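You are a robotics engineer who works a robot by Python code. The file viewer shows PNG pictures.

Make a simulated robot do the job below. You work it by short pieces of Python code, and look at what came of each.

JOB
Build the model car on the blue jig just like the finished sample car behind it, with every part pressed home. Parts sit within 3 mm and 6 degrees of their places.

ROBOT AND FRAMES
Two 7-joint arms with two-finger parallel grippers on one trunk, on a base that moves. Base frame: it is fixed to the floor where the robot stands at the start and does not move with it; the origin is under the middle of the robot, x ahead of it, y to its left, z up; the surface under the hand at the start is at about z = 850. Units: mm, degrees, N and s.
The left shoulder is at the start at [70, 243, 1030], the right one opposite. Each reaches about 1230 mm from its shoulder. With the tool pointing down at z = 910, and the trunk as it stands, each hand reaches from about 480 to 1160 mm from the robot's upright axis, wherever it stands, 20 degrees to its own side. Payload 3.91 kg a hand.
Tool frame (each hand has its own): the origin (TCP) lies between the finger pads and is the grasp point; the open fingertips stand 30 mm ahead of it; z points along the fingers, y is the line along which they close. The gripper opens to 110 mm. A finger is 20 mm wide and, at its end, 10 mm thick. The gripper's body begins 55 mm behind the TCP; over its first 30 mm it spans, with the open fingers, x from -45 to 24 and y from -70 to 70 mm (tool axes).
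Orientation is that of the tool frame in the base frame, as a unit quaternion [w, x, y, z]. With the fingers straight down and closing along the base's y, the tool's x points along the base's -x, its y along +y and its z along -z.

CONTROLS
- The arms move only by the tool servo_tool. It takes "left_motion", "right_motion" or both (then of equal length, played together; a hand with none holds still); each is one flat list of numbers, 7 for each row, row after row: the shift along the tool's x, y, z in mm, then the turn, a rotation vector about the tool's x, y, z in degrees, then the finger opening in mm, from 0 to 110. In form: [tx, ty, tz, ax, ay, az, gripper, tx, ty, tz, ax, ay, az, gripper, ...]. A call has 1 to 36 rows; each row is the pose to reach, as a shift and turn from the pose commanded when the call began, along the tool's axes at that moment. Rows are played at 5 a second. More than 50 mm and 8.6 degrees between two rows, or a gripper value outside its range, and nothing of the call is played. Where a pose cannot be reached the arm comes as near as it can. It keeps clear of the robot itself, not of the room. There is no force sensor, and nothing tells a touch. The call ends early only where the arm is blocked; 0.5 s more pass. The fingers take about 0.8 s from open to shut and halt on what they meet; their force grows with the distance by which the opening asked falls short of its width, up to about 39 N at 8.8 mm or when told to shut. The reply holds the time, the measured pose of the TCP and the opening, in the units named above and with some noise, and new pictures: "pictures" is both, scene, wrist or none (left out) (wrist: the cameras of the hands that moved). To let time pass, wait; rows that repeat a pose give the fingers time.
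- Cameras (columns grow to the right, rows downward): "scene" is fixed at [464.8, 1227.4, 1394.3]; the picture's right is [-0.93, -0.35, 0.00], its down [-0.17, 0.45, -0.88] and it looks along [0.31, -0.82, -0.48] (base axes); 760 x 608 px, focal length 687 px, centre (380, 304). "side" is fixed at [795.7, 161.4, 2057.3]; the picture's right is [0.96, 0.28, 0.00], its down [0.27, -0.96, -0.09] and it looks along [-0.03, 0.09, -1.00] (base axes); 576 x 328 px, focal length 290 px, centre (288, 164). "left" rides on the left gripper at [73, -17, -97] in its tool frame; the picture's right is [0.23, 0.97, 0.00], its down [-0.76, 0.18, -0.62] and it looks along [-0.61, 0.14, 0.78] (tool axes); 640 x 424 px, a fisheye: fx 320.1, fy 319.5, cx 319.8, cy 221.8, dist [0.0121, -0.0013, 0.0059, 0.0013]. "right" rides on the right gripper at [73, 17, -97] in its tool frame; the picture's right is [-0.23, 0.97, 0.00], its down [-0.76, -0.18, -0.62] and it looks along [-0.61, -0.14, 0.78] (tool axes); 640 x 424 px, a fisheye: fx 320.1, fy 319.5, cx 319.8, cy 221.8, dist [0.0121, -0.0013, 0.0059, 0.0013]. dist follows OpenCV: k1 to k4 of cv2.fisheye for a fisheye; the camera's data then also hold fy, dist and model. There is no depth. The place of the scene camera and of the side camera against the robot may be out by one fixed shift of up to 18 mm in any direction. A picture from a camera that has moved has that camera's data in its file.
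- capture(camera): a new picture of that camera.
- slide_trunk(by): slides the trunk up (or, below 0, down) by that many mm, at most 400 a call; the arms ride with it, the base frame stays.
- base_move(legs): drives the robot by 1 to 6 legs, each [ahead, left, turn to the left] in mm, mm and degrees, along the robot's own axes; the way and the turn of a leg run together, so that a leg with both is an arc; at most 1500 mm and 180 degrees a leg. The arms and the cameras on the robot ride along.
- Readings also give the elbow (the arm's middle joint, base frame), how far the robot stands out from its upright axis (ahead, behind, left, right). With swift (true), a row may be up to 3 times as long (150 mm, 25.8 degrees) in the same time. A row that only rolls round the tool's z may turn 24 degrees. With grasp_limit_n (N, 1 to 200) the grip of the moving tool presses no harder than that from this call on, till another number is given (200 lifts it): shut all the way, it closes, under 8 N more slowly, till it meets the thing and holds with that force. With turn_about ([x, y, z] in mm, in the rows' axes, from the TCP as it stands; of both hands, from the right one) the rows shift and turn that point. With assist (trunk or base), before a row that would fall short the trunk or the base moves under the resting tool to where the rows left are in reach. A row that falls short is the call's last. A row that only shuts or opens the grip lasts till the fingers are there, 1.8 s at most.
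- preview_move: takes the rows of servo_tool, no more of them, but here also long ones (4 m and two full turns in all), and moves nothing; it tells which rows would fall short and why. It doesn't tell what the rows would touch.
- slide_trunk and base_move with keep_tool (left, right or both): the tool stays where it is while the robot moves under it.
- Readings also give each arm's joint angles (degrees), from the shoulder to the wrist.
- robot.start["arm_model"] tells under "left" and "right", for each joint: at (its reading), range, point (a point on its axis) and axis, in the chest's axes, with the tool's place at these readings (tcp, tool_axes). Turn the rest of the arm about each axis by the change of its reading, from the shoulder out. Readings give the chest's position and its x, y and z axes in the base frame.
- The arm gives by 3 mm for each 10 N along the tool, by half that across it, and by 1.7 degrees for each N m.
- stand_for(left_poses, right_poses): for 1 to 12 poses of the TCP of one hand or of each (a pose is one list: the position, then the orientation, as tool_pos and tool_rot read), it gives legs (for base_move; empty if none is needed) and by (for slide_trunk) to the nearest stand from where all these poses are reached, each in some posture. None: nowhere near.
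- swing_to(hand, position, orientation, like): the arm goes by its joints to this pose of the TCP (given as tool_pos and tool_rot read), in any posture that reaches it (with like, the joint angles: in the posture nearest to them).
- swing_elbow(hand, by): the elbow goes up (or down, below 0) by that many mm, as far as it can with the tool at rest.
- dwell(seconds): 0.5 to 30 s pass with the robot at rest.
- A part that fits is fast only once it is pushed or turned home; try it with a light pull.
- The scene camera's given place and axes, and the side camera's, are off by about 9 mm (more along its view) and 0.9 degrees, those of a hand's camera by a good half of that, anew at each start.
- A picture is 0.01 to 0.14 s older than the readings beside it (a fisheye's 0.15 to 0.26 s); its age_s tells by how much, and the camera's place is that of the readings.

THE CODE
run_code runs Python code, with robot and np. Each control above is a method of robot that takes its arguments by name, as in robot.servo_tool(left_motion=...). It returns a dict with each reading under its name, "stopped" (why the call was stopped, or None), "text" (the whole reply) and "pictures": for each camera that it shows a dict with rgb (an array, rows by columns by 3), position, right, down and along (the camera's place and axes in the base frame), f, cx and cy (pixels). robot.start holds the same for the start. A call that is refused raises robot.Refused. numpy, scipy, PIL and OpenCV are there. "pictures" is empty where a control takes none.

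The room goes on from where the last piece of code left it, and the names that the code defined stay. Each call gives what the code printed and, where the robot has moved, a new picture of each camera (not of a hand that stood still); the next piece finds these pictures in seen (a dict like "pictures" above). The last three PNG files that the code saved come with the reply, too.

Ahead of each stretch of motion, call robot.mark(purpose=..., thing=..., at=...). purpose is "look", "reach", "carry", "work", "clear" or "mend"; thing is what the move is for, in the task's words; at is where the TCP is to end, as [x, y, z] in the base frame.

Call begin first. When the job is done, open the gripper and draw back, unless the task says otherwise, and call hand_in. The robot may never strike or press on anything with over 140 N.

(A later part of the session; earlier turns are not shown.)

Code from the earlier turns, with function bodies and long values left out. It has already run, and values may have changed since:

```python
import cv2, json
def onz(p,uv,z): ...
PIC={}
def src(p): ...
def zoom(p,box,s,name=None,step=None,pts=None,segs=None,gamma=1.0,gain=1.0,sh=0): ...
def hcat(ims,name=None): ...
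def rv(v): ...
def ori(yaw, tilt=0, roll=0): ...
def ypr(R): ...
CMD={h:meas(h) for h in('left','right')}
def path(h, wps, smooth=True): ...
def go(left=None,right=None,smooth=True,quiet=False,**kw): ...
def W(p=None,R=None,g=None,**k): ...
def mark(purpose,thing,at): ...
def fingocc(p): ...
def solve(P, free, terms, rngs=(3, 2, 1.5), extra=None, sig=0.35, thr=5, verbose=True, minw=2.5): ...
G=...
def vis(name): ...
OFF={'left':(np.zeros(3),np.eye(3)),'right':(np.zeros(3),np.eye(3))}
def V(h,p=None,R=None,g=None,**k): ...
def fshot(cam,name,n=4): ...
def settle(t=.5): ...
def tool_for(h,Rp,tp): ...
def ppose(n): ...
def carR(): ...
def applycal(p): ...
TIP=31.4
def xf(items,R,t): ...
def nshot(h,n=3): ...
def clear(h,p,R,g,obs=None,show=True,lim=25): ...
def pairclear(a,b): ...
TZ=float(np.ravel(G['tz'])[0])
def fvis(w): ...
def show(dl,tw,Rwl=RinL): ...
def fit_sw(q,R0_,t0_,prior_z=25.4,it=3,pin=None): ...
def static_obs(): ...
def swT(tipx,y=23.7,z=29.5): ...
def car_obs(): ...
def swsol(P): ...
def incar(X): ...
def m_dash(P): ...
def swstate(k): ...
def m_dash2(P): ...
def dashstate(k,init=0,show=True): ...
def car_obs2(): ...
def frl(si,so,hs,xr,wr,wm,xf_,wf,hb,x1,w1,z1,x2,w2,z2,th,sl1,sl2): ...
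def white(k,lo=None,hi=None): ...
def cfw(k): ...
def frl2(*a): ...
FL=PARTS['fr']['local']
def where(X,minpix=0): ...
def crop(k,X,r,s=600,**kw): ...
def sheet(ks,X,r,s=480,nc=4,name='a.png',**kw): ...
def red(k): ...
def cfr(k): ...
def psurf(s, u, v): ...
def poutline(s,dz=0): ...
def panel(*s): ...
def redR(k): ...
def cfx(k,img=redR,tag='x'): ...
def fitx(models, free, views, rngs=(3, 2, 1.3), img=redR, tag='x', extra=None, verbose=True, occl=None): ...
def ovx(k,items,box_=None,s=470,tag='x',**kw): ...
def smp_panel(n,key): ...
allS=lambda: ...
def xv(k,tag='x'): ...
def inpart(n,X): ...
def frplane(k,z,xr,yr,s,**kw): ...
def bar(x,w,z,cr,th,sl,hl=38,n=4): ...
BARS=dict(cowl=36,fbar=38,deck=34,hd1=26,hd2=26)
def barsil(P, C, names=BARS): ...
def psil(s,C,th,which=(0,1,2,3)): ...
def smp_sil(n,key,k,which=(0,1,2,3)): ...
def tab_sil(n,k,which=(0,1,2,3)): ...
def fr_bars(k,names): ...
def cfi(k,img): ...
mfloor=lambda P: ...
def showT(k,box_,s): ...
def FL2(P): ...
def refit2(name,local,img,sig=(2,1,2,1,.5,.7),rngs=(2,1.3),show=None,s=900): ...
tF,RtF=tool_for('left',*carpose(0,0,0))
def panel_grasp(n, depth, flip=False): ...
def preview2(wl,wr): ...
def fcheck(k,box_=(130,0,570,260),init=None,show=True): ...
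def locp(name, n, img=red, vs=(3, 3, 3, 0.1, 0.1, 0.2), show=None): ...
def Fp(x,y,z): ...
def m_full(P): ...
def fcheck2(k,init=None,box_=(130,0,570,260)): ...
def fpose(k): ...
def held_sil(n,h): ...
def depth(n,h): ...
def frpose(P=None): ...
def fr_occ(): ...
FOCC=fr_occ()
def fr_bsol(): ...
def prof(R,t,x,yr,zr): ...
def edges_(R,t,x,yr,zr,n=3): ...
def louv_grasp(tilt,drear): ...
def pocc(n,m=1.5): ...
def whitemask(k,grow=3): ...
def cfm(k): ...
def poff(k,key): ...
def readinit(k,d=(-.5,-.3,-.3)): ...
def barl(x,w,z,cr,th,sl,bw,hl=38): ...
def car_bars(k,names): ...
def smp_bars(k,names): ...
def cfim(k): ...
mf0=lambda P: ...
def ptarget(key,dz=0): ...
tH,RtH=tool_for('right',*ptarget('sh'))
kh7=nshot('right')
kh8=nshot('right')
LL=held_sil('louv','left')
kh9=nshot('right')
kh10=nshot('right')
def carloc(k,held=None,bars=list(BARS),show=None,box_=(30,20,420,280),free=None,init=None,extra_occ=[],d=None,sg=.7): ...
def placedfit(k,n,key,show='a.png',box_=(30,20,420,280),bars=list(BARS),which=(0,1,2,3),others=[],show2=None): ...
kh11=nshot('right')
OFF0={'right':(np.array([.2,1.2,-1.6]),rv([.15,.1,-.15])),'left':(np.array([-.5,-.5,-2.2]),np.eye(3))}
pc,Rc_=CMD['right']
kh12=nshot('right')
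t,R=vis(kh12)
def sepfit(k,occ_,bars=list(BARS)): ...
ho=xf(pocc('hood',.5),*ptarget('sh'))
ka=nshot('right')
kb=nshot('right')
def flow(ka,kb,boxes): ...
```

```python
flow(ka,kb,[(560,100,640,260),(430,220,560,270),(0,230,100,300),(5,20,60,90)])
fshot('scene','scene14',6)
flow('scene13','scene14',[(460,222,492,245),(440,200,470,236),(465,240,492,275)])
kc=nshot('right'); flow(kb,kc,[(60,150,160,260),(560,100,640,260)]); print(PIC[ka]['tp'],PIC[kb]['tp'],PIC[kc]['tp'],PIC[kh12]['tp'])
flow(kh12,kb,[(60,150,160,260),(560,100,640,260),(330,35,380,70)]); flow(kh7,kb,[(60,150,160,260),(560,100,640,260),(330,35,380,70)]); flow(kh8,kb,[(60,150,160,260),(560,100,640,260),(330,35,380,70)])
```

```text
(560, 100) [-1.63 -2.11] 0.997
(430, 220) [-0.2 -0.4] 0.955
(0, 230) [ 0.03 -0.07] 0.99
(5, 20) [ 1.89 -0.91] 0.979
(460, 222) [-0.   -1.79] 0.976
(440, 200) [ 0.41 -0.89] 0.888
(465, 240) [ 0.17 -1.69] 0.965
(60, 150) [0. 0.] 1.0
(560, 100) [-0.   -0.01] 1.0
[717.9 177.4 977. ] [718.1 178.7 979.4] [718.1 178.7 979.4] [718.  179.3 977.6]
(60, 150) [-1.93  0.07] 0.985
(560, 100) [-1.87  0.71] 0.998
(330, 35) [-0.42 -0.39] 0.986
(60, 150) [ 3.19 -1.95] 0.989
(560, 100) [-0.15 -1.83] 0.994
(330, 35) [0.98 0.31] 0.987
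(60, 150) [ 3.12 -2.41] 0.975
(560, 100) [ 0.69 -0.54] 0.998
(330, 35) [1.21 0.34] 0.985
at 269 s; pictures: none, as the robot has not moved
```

```python
mark('mend','car on the jig',tH)
go(right=[V('right',tH-[0,0,3.0],RtH,0,v=2)])
settle(); kd=nshot('right'); fshot('scene','scene15',6)
flow('scene13','scene15',[(465,240,492,275),(470,222,492,245)]); flow(ka,kd,[(60,150,160,260),(560,100,640,260),(330,35,380,70)])
hcat([zoom(PIC[k],(230,40,330,90),6.4,gamma=.6) for k in(ka,kb,kd)],'a.png')
```

```text
right [717.9 179.2 976.9] [-166.3    -0.07   -9.23] w 48.7 | err [-0.6  -0.68  4.87] [ 0.23 -0.15 -0.05] | q [106.  16. -91. 110. -73.  79.  79.]
(465, 240) [ 0.23 -0.58] 0.983
(470, 222) [ 0.04 -0.38] 0.992
(60, 150) [-0.07 -0.03] 0.998
(560, 100) [1.26 0.4 ] 0.971
(330, 35) [-0.15  0.03] 0.999
at 270 s; pictures: scene, side, a.png
```

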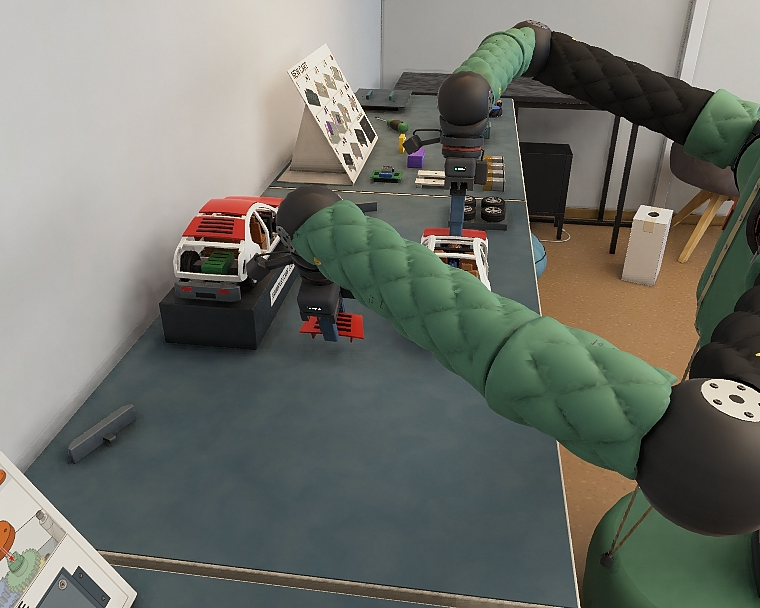

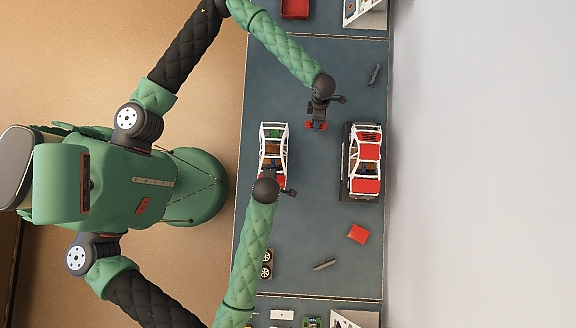

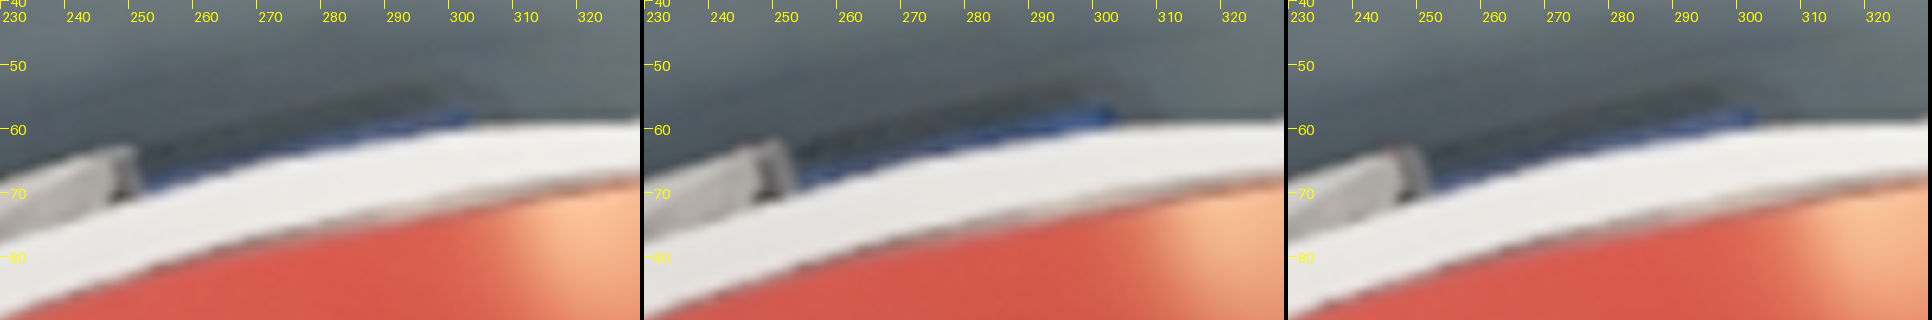

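```python
flow('scene12','scene13',[(472,240,492,275),(440,252,470,260)])
OFF['right']=OFF0['right']
R,t=frpose(); hdr=t+R@np.array([G['hd2'][0],0,G['hd2'][2]]); Rv=ori(ypr(RtF)[0]); pHd=hdr+[0,0,TIP]; print(pHd)
mark('mend','body frame',pHd)
go(right=[V('right',tH,RtH,0,n=1),V('right',tH,RtH,55,n=1),V('right',tH,RtH,55,n=2)],smooth=False,quiet=True)
wr=[V('right',tH-RtH[:,2]*14,RtH,55,v=9),V('right',(tH+pHd)/2+[0,0,22],Rv,25,v=22),V('right',pHd+[0,0,9],Rv,0,v=18)]
print(pairclear([(CMD['left'][0],CMD['left'][1],37)],path('right',wr)))
go(right=wr)
settle(); ke=nshot('right'); fshot('scene','scene16',6); flow('scene12','scene16',[(472,240,492,275),(440,252,470,260)])
carloc(ke,show='a.png',box_=(100,0,560,280),extra_occ=ho); t,R=vis(ke); print('hand off',carR().T@(t-pHd))
```

```text
(472, 240) [-0.19  0.5 ] 0.961
(440, 252) [-3.33  0.51] 0.954
[ 695.79  271.08 1011.78]
[183, 184, 170, 153, 137, 124, 111, 106]
right [ 695.4  270.4 1019.3] [-166.22    0.07   -0.35] w 9.5 | err [-0.59 -1.88  0.12] [0.18 0.06 0.04] | q [112.   3. -91. 100. -69.  86.  82.]
(472, 240) [-0.01 -0.27] 0.963
(440, 252) [ 0.58 -0.08] 0.992
right201:655/0.67 bars:257/0.54 sill:59/0.73
   v_right201 [ 3.27 -0.44 -0.56  0.19  0.05  0.29] +- [0.13 0.08 0.08 0.04 0.07 0.04]
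vis right201 [ 696.27  270.53 1019.81] [-166.05    0.2    -0.28] cmd-vis [-0.27  1.74 -0.64] [-0.08 -0.16 -0.21] read-vis [-1.07  0.07 -0.81] [-0.25 -0.03 -0.17]
hand off [0.65 0.33 8.04]
at 275 s; pictures: scene, right, side, a.png
```

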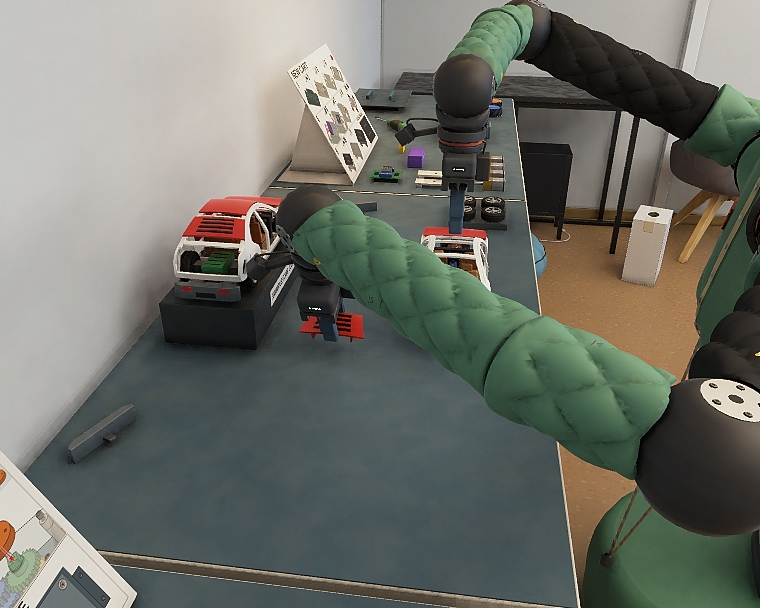

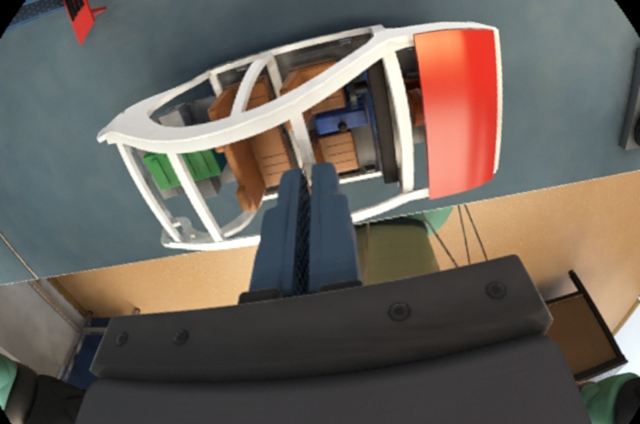

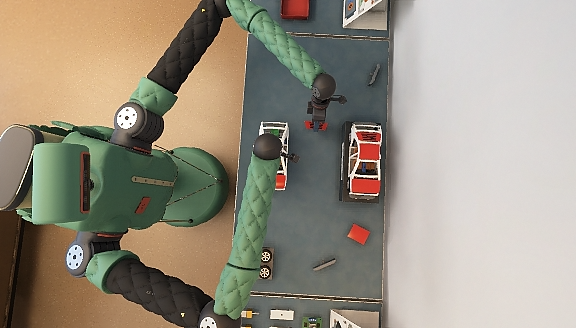

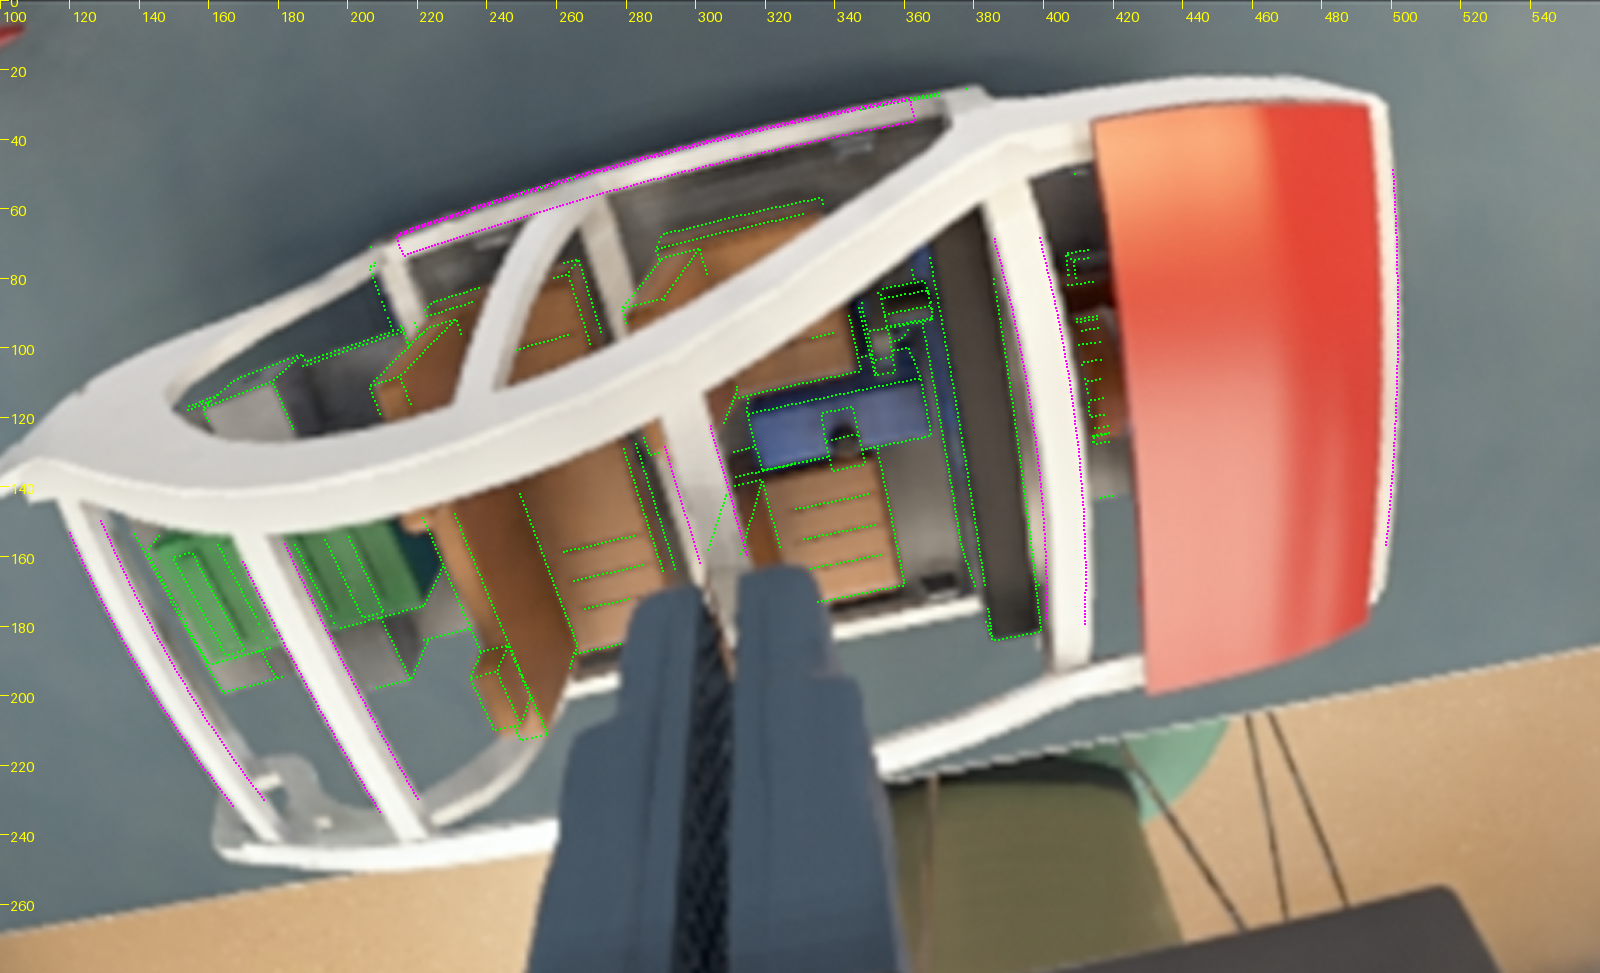

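```python
OFF['right']=(np.array([-.2,1.6,-1.2]),OFF0['right'][1]); O_=OFF['right']
go(right=[V('right',pHd+[0,0,6],Rv,0,n=2),V('right',pHd,Rv,0,v=3),V('right',pHd-[0,0,13.5],Rv,0,v=3)])
settle(); kf_=nshot('right'); fshot('scene','scene17',6)
for a in('scene12','scene13','scene16'): print(a); flow(a,'scene17',[(472,240,492,275),(464,252,474,262)])
hcat([zoom(PIC[k],(410,220,500,285),7) for k in('scene12','scene16','scene17')],'a.png')
```

```text
right [ 693.8  271.4 1010.5] [-166.22   -0.03   -0.23] w 0.3 | err [-1.79 -1.28 13.42] [ 0.08 -0.07  0.04] | q [111.   3. -92. 100. -70.  86.  82.]
scene12
(472, 240) [-0.13  0.43] 0.96
(464, 252) [1.09 0.72] 0.937
scene13
(472, 240) [ 0.05 -0.08] 0.991
(464, 252) [-0.68  0.03] 0.971
scene16
(472, 240) [-0.15  0.63] 0.987
(464, 252) [0.9  0.89] 0.994
at 277 s; pictures: scene, right, side, a.png
```

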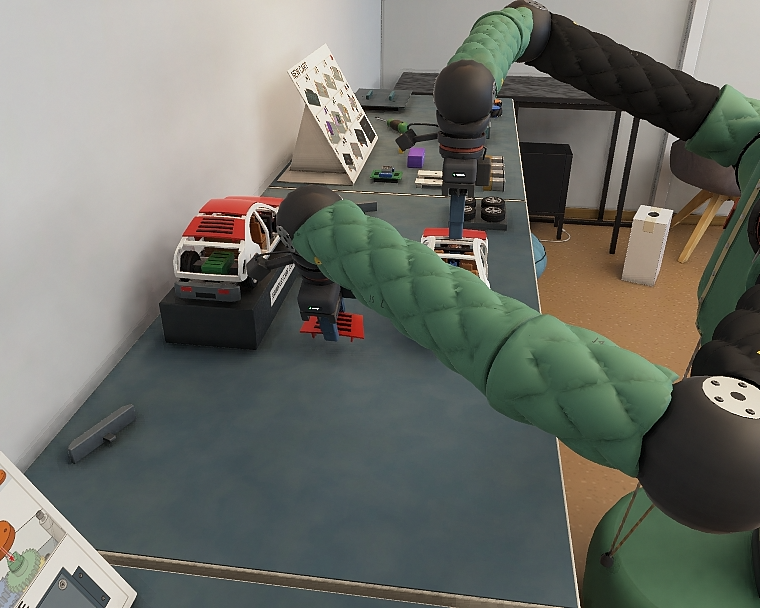

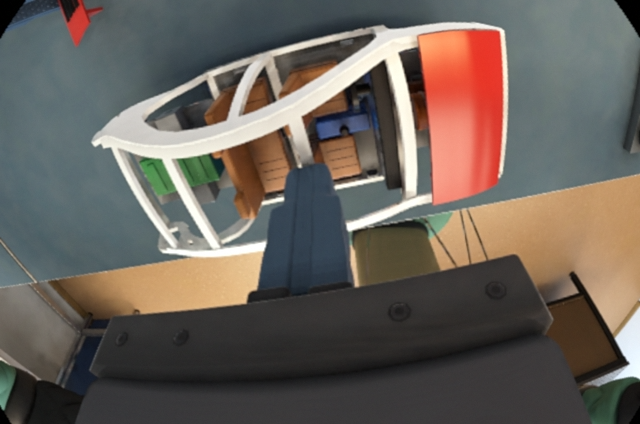

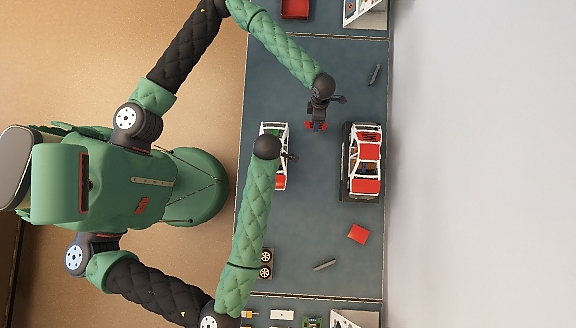

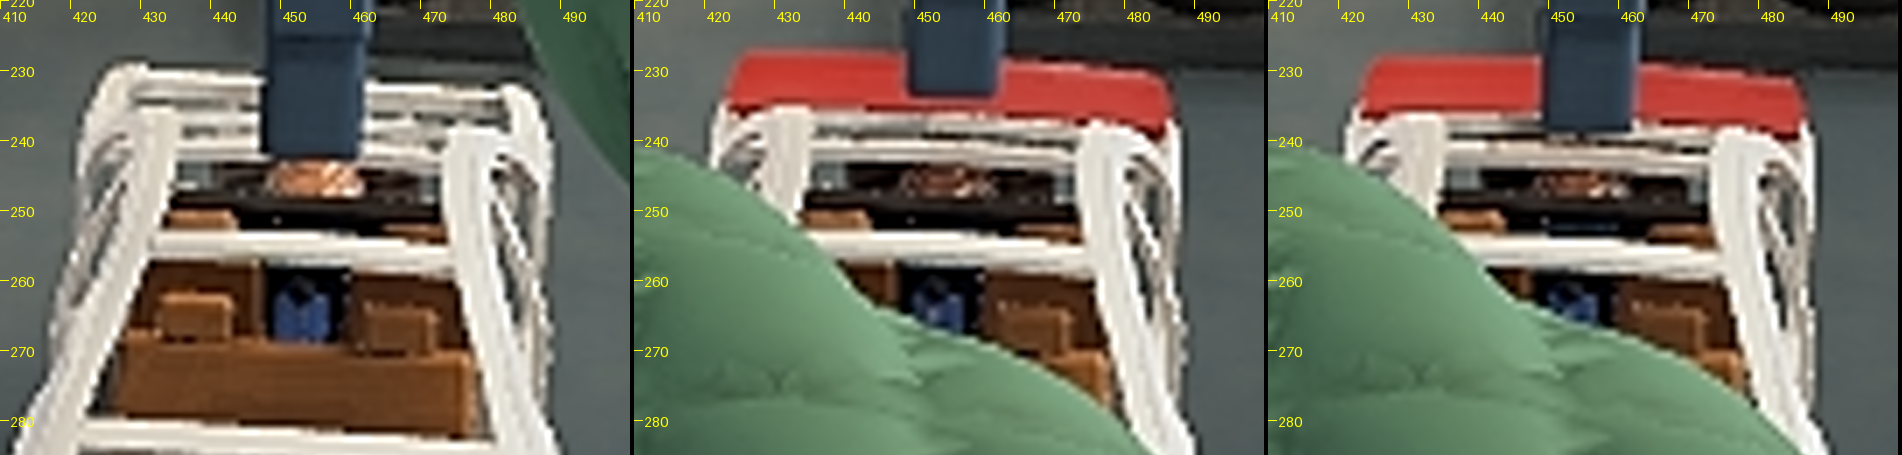

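```python
OFF['right']=O_
mark('work','body frame',pHd-[0,0,6])
go(right=[V('right',pHd+[0,0,3],Rv,0,v=7),V('right',pHd+[0,0,3],Rv,0,n=1)],quiet=True)
go(right=[V('right',pHd+[0,0,3],Rv,16,n=1),V('right',pHd+[0,0,2],Rv,16,n=2),V('right',pHd-[0,0,8],Rv,16,v=4)],smooth=False)
settle(); kg=nshot('right'); fshot('scene','scene18',6); flow('scene17','scene18',[(472,240,492,275),(464,252,474,262)])
zoom(PIC[kg],(240,100,400,240),7,'a.png')
carloc(kg,extra_occ=ho); t,R=vis(kg); print('hand off',carR().T@(t-pHd)); OFF['right']=O_
```

```text
right [ 694.2  271.6 1004.8] [-166.22   -0.11    0.01] w 16.1 | err [-1.39 -1.08  2.22] [-0.14 -0.21  0.04] | q [111.   3. -92. 100. -70.  85.  82.]
(472, 240) [-0.03 -0.01] 0.995
(464, 252) [ 0.16 -0.03] 0.961
right203:606/0.62 bars:287/0.52 sill:43/1.15
   v_right203 [4.2  0.   0.98 0.2  0.06 0.21] +- [0.11 0.06 0.07 0.04 0.07 0.05]
vis right203 [ 695.61  271.53 1005.07] [-166.04   -0.13   -0.13] cmd-vis [-0.02  1.15 -2.5 ] [-0.01  0.2  -0.22] read-vis [-1.31  0.07 -0.37] [-0.14 -0.02 -0.18]
hand off [-0.49 -0.07 -6.7 ]
at 281 s; pictures: scene, right, side, a.png
```

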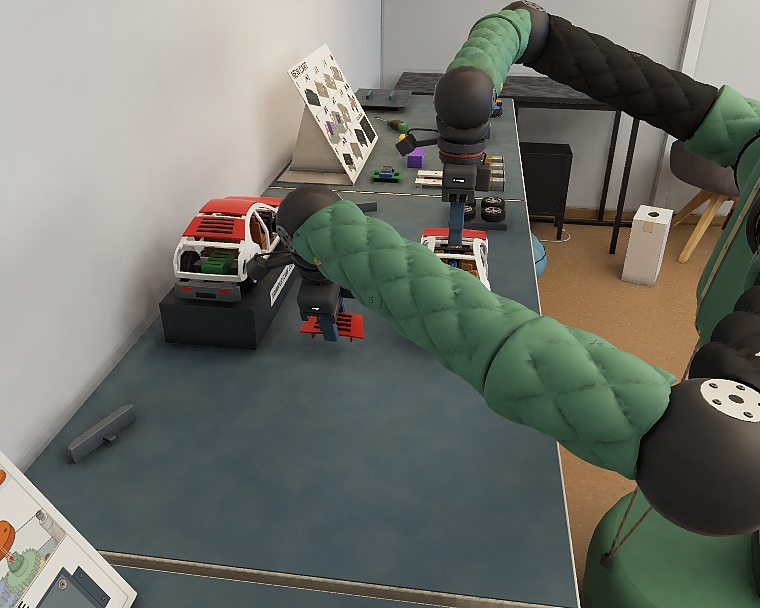

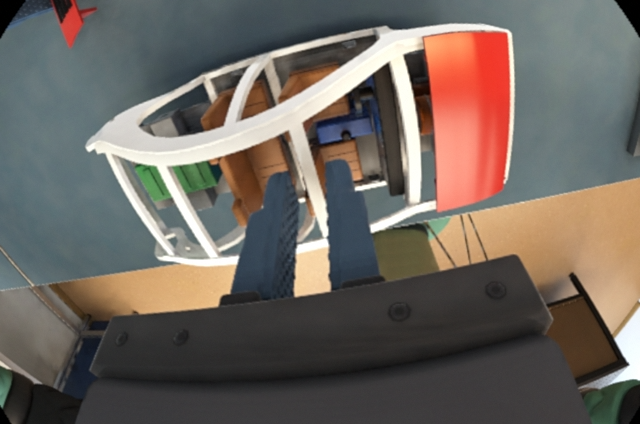

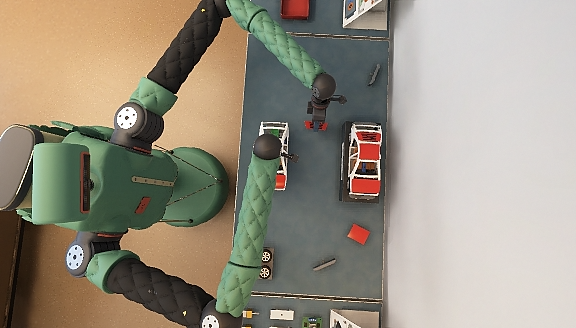

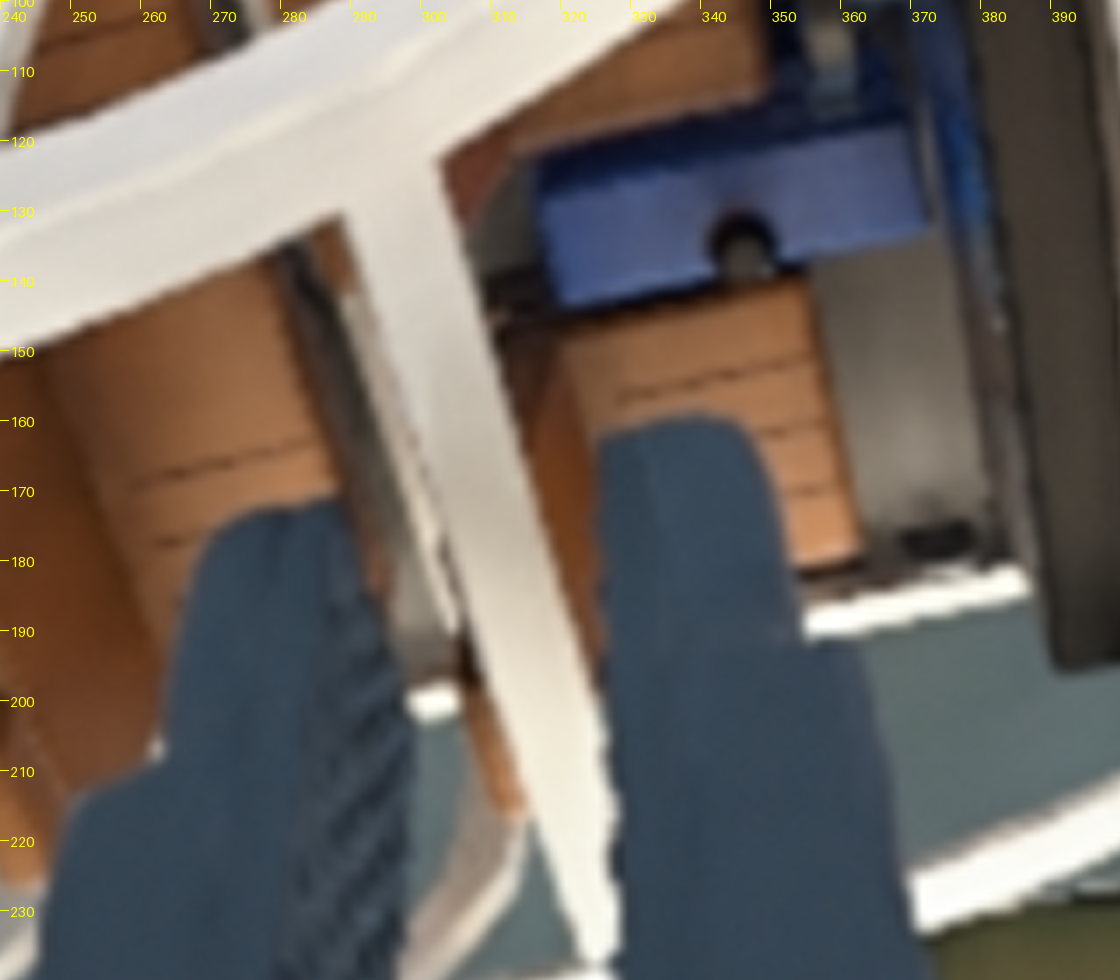

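```python
OFF['right']=O_
pq=pHd-[0,0,8]+carR()[:,0]*.4
go(right=[V('right',pq,Rv,0,n=1),V('right',pq,Rv,0,n=2)],smooth=False,grasp_limit_n=20)
go(right=[V('right',pq+[0,0,2.8],Rv,0,v=1.5)])
settle(); kh_=nshot('right'); fshot('scene','scene19',6); flow('scene18','scene19',[(472,240,492,275),(464,252,474,262)])
flow(kg,kh_,[(560,100,640,260),(315,118,370,145),(430,20,520,60)]); print(PIC[kg]['tp'],PIC[kh_]['tp'])
```

```text
right [ 695.9  270.5 1004. ] [-166.22    0.07   -0.35] w 6.2 | err [ 0.21 -1.79  1.42] [0.18 0.06 0.04] | q [111.   3. -92. 100. -70.  85.  82.]
right [ 696.   270.5 1004. ] [-166.22    0.07   -0.35] w 6.2 | err [ 0.31 -1.79 -1.38] [0.18 0.06 0.04] | q [111.   3. -92. 100. -70.  85.  82.]
(472, 240) [ 0.02 -0.  ] 0.999
(464, 252) [-0.04 -0.01] 1.0
(560, 100) [0.83 0.23] 0.993
(315, 118) [-1.21  0.38] 0.968
(430, 20) [-0.84  0.63] 0.996
[ 694.3  271.6 1004.7] [ 696.   270.4 1004. ]
at 284 s; pictures: scene, right, side
```

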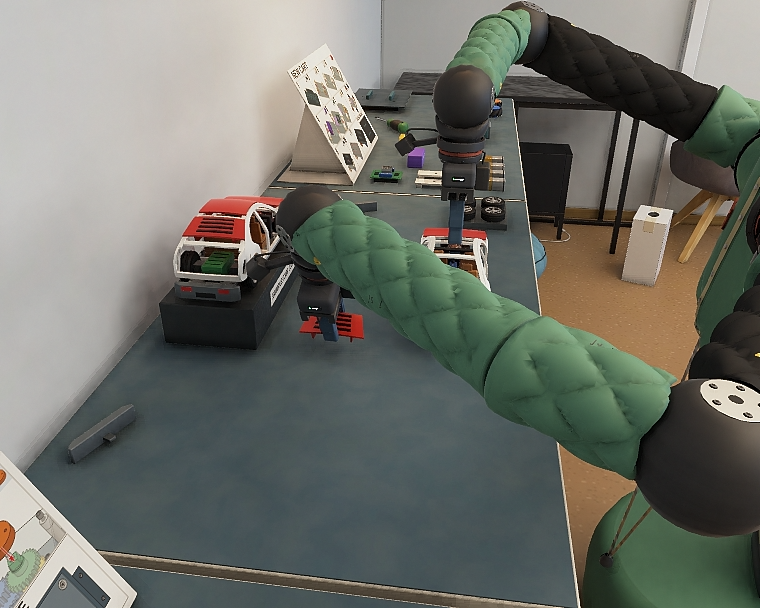

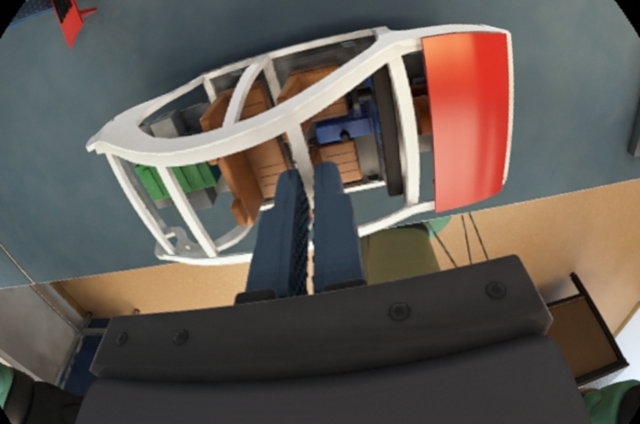

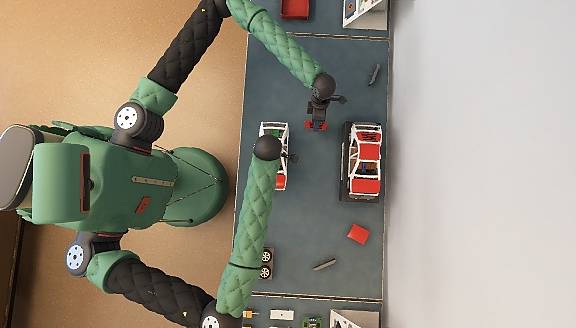

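```python
FZ0=2.72; G['frc'][2]=1.97
def ptarget(key,dz=0):
    R,t=frpose(); return R,t+R@np.array([G[key][0],0,G[key][2]-FZ0+dz])
print(onz(PIC['right142'],np.array([(437,20),(438,140),(433,260)]),TZ))
print(onz(PIC['right164'],np.array([(585,20),(590,120),(584,200)]),TZ))
gl,gR,wd=panel_grasp('roof',4.5,flip=True); Rr_,tr_=ppose('roof'); gRf,RgRf=tr_+Rr_@gl,Rr_@gR; print(gRf,ypr(RgRf),wd)
clear('right',gRf,RgRf,66,lim=40); clear('right',gRf+[0,0,60],RgRf,66,lim=40)
tL,RtL=tool_for('left',*ptarget('sl')); print(tL,ypr(RtL))
# fingertips against the bars at the seat
R,t=frpose()
for sgn in(-1,1):
    for yy in(18.7,28.7): print(sgn,(tL+RtL@np.array([0,sgn*yy,TIP])-t)@R)
print(G['deck'],G['hd1'])
```

```text
[[1225.06   61.84  849.39]
 [1242.4   -14.08  849.39]
 [1271.77 -124.28  849.39]]
[[1229.47   55.11  849.39]
 [1250.35  -42.43  849.39]
 [1272.93 -147.87  849.39]]
[1111.94   79.52  886.68] [168.9   -0.    -0.09] 57.13452026440157
right [1112.   80.  887.] [168.9   -0.    -0.09] [(6.2, 'fing', 'table'), (10.5, 'cam', 'wall'), (34.5, 'body', 'wall')]
right [1112.   80.  947.] [168.9   -0.    -0.09] [(10.5, 'cam', 'wall'), (34.5, 'body', 'wall')]
[671.15 368.65 995.21] [-166.18   -0.22   25.99]
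-1 [-101.51   -0.3    56.64]
-1 [-110.5    -0.27   52.26]
1 [-67.88  -0.42  73.02]
1 [-58.89  -0.45  77.4 ]
[-112.57    4.19   54.1     1.62    1.95    0.28   -1.98] [-64.58   3.56  76.8    1.52   3.51   0.26   0.06]
at 284 s; pictures: none, as the robot has not moved
```

```python
OFF['right']=O_
gl,gR,wd=panel_grasp('roof',4.5); gRf,RgRf=tr_+Rr_@gl,Rr_@gR; print(gRf,ypr(RgRf)); clear('right',gRf,RgRf,66,lim=30)
mark('clear','body frame',pHd+[0,0,20])
go(right=[V('right',pq,Rv,0,n=1),V('right',pq,Rv,18,n=1),V('right',pq,Rv,18,n=1.5)],smooth=False,quiet=True)
OFF['right']=(np.array([0,1.,-1.5]),np.eye(3)); OFF['left']=OFF0['left']
preRf=gRf+[0,0,32]
wr=[V('right',pHd+[0,0,22],Rv,18,v=15),V('right',(790,150,1040),ori(-125),35,w=8.2),V('right',(1000,50,985),ori(-45),60,w=8.2),V('right',preRf+[-10,-3,25],RgRf,68,w=8.2),V('right',preRf,RgRf,68,v=15)]
tL2=tL+RtL[:,1]*1.4
wl=[V('left',(815,462,990),RtL,v=16),V('left',(760,425,1045),RtL,v=16),V('left',tL2+[8,4,48],RtL,v=20),V('left',tL2+[0,0,22],RtL,v=12)]
a,b=path('left',wl),path('right',wr); print(len(a),len(b),pairclear(a,b))
print([min([x[0] for x in clear('right',*r,show=False,lim=60)]+[60]) for r in b])
t=preview2(wl,wr)
```

```text
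[1111.94   79.52  886.68] [-11.1   -0.     0.09]
right [1112.   80.  887.] [-11.1   -0.     0.09] [(6.2, 'fing', 'table'), (25.4, 'body', 'wall')]
18 24 [99, 99, 102, 113, 128, 141, 156, 170, 175, 181, 188, 200, 215, 233, 254, 276, 298, 314, 325, 337, 352, 364, 370, 373]
[60, 60, 60, 60, 60, 60, 60, 60, 60, 60, 60, 60, 60, 60, 60, 60, 60, 60, 60, 60, 48.8, 34.1, 28.1, 25.2]
every row is in reach
at 285 s; pictures: scene, right, side
```

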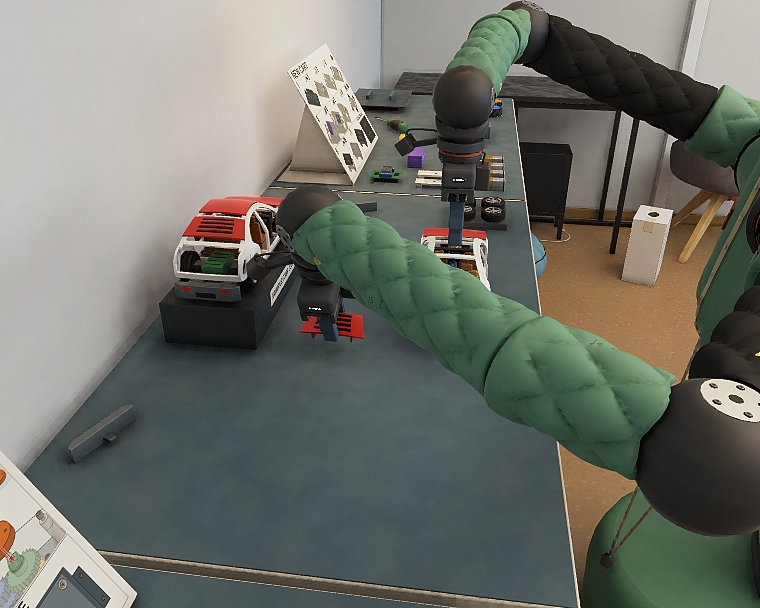

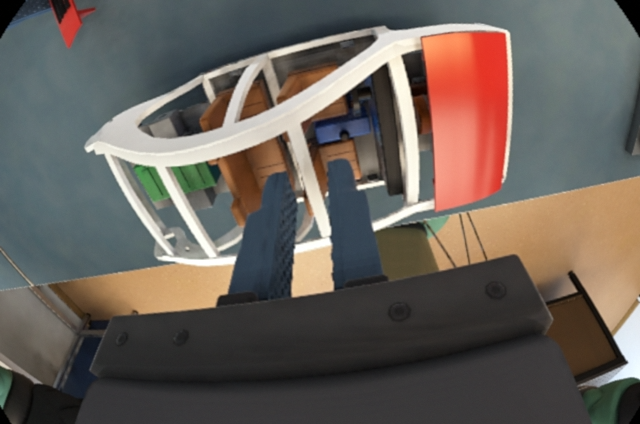

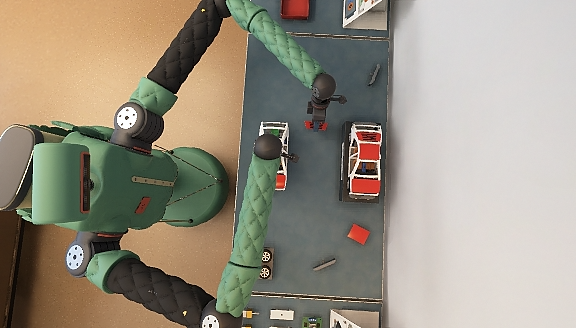

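```python
mark('carry','louvre',tL2)
go(left=wl,right=wr)
settle(); kl5=nshot('left'); kr1=nshot('right',6)
refit2(kl5,LL,red,sig=(1,1,1,1,1,.5)); carloc(kl5,'louv',show='a.png',box_=(160,0,620,280),extra_occ=ho); poff(kl5,'sl')
locp(kr1,'roof',show='b.png')
```

```text
left [ 670.6  367.8 1018.2] [-166.04   -0.24   25.64] w 37.4 | err [-0.34  0.87  2.58] [0.35 0.07 0.13] | q [ 110.   83.  -89.  129.  116.  -81. -118.]
right [1112.2   79.9  919.1] [-10.78   0.14  -0.22] w 68.0 | err [ 0.26 -0.62  1.92] [-0.32 -0.08  0.32] | q [  95.    6.  -88.   53.  -88.   94. -122.]
left205:126/0.25
   h [ 0.02 -0.1  -0.04  0.26  0.29  0.13] +- [0.15 0.16 0.27 0.55 0.22 0.12]
held [ 0.32 -8.76 44.4 ]
left205:256/0.55 bars:144/1.22 sill:40/0.75
   v_left205 [-0.01  0.09 -0.52 -0.12 -0.03  0.13] +- [0.17 0.11 0.17 0.06 0.07 0.06]
vis left205 [ 671.05  367.95 1017.92] [-166.11   -0.21   25.76] cmd-vis [-0.1  -1.02 -2.3 ] [-0.22 -0.07 -0.07] read-vis [-0.25 -0.15  0.08] [0.11 0.11 0.04]
panel off target (car axes) [ 0.38 -0.23 22.66] rot [0.31 0.49 0.08]
right206:159/0.27
   v_right206 [-1.32  1.43 -0.93  0.01 -0.09  0.07] +- [0.12 0.12 0.21 0.1  0.09 0.1 ]
vis right206 [1111.13   81.04  919.02] [-10.87   0.12  -0.01] cmd-vis [ 0.81 -0.52 -1.84] [ 0.12  0.1  -0.23] read-vis [ 1.27 -1.24  0.08] [-0.09  0.01  0.08]
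at 291 s; pictures: scene, right, left, side, a.png, b.png
```

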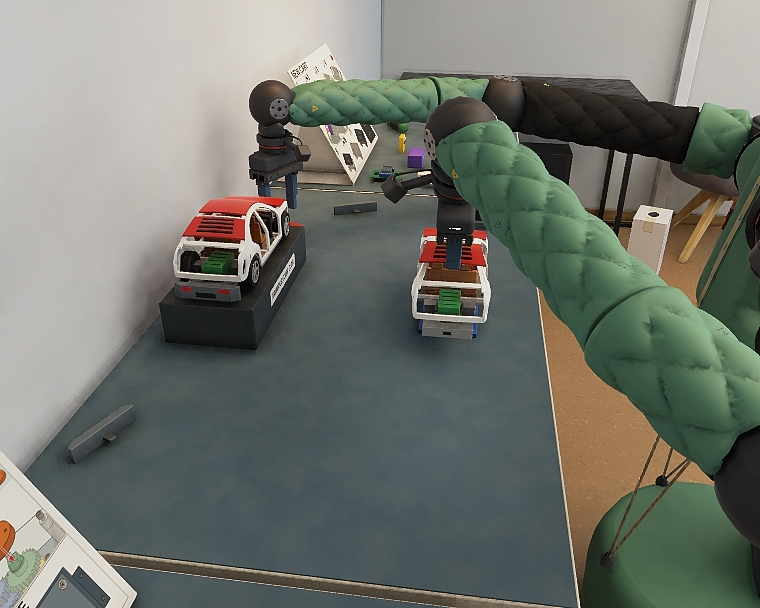

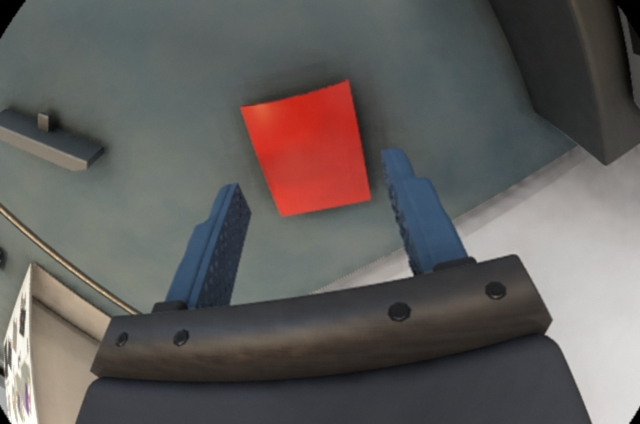

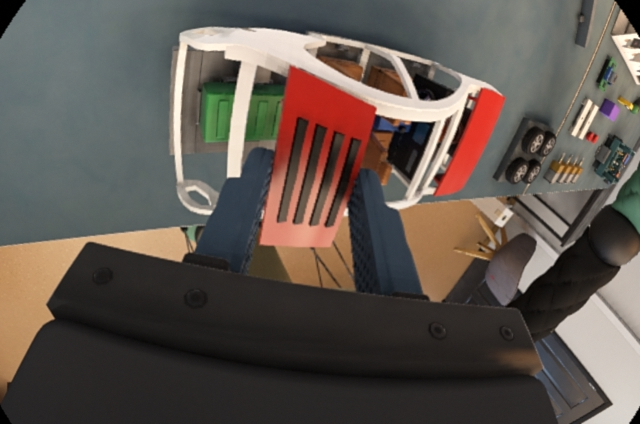

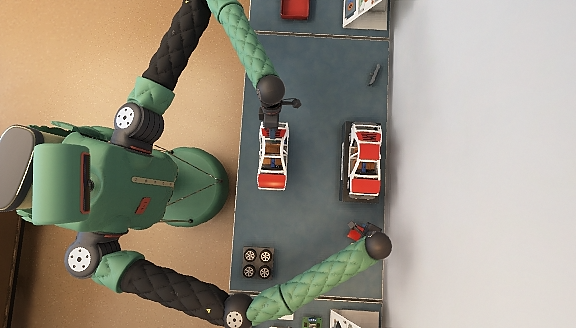

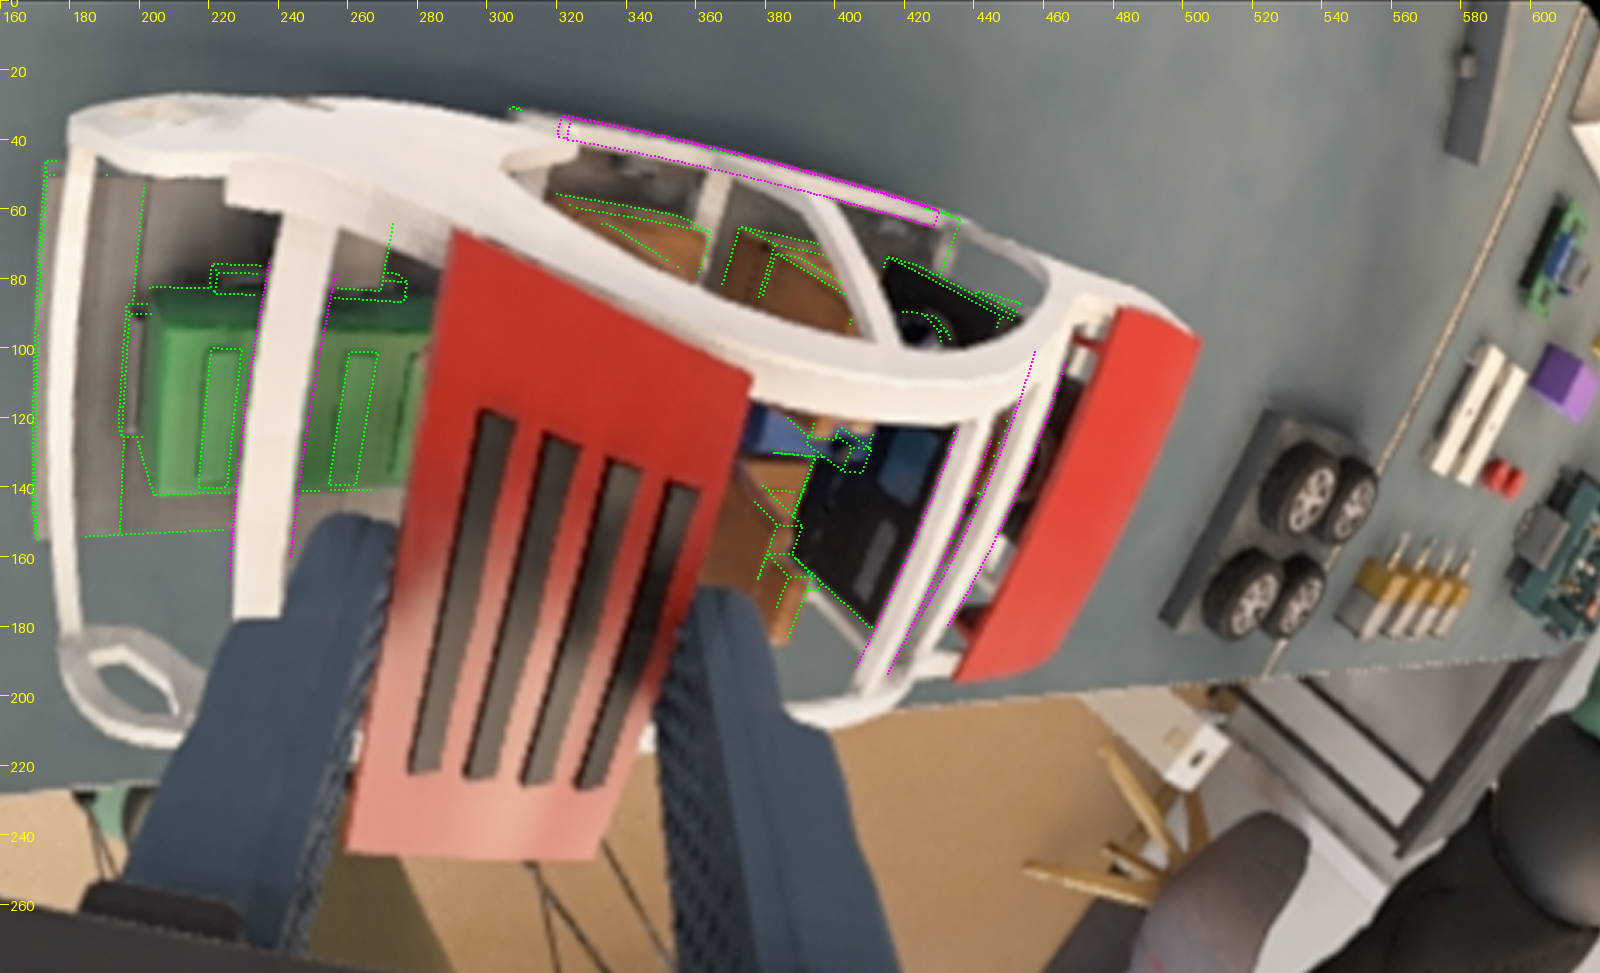

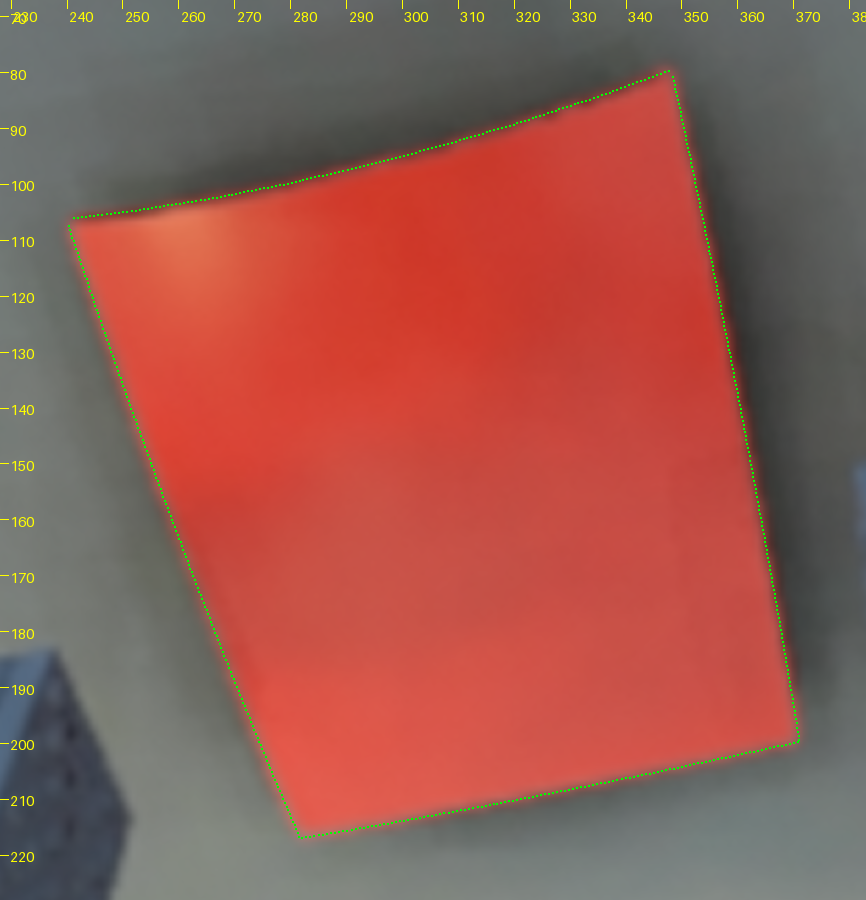

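```python
tL,RtL=tool_for('left',*ptarget('sl')); tL3=tL+carR()@np.array([.4,0,2.0])
OL=OFF['left']; OR=OFF['right']
go(left=[V('left',tL3+[0,0,7],RtL,v=5),V('left',tL3,RtL,v=2.5)],right=[V('right',gRf+[0,0,8],RgRf,67,v=8),V('right',gRf+[0,0,.3],RgRf,65,v=3)])
settle(); kl6=nshot('left'); kr2=nshot('right',8)
carloc(kl6,'louv',show='a.png',box_=(160,0,520,280),extra_occ=ho); poff(kl6,'sl'); OFF['left']=OL
locp(kr2,'roof',show='b.png'); t,R=vis(kr2); print('roof grasp error (tool axes)',RgRf.T@(t-gRf))
```

```text
left [670.5 368.8 998. ] [-166.13   -0.31   26.23] w 37.4 | err [-0.83  1.41  3.13] [ 0.34 -0.32  0.13] | q [ 108.   84.  -90.  130.  115.  -79. -119.]
right [1112.9   78.   888.2] [-11.36  -0.     0.  ] w 69.1 | err [ 0.16 -1.    3.06] [-0.2  -0.08 -0.03] | q [  93.    7.  -89.   54.  -88.   92. -121.]
left207:276/0.59 bars:105/0.80 sill:38/0.89
   v_left207 [-1.27  1.04 -1.04 -0.22 -0.05  0.2 ] +- [0.14 0.1  0.14 0.06 0.07 0.05]
vis left207 [670.57 369.35 997.43] [-165.94   -0.23   26.5 ] cmd-vis [ 0.77 -1.96 -2.56] [-0.06  0.31 -0.32] read-vis [-0.17 -0.55  0.57] [ 0.28 -0.01 -0.19]
panel off target (car axes) [-0.54 -0.32  2.32] rot [ 0.33 -0.24  0.25]
right208:187/0.19
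   v_right208 [-1.5   2.34 -0.07  0.01 -0.09  0.11] +- [0.08 0.07 0.13 0.1  0.08 0.08]
vis right208 [1111.32   79.98  887.16] [-11.3    0.02  -0.02] cmd-vis [ 1.42 -0.98 -2.01] [ 0.23  0.1  -0.03] read-vis [-1.22 -1.98 -0.46] [0.04 0.13 0.05]
roof grasp error (tool axes) [ 0.69  0.33 -0.48]
at 294 s; pictures: scene, right, left, side, a.png, b.png
```

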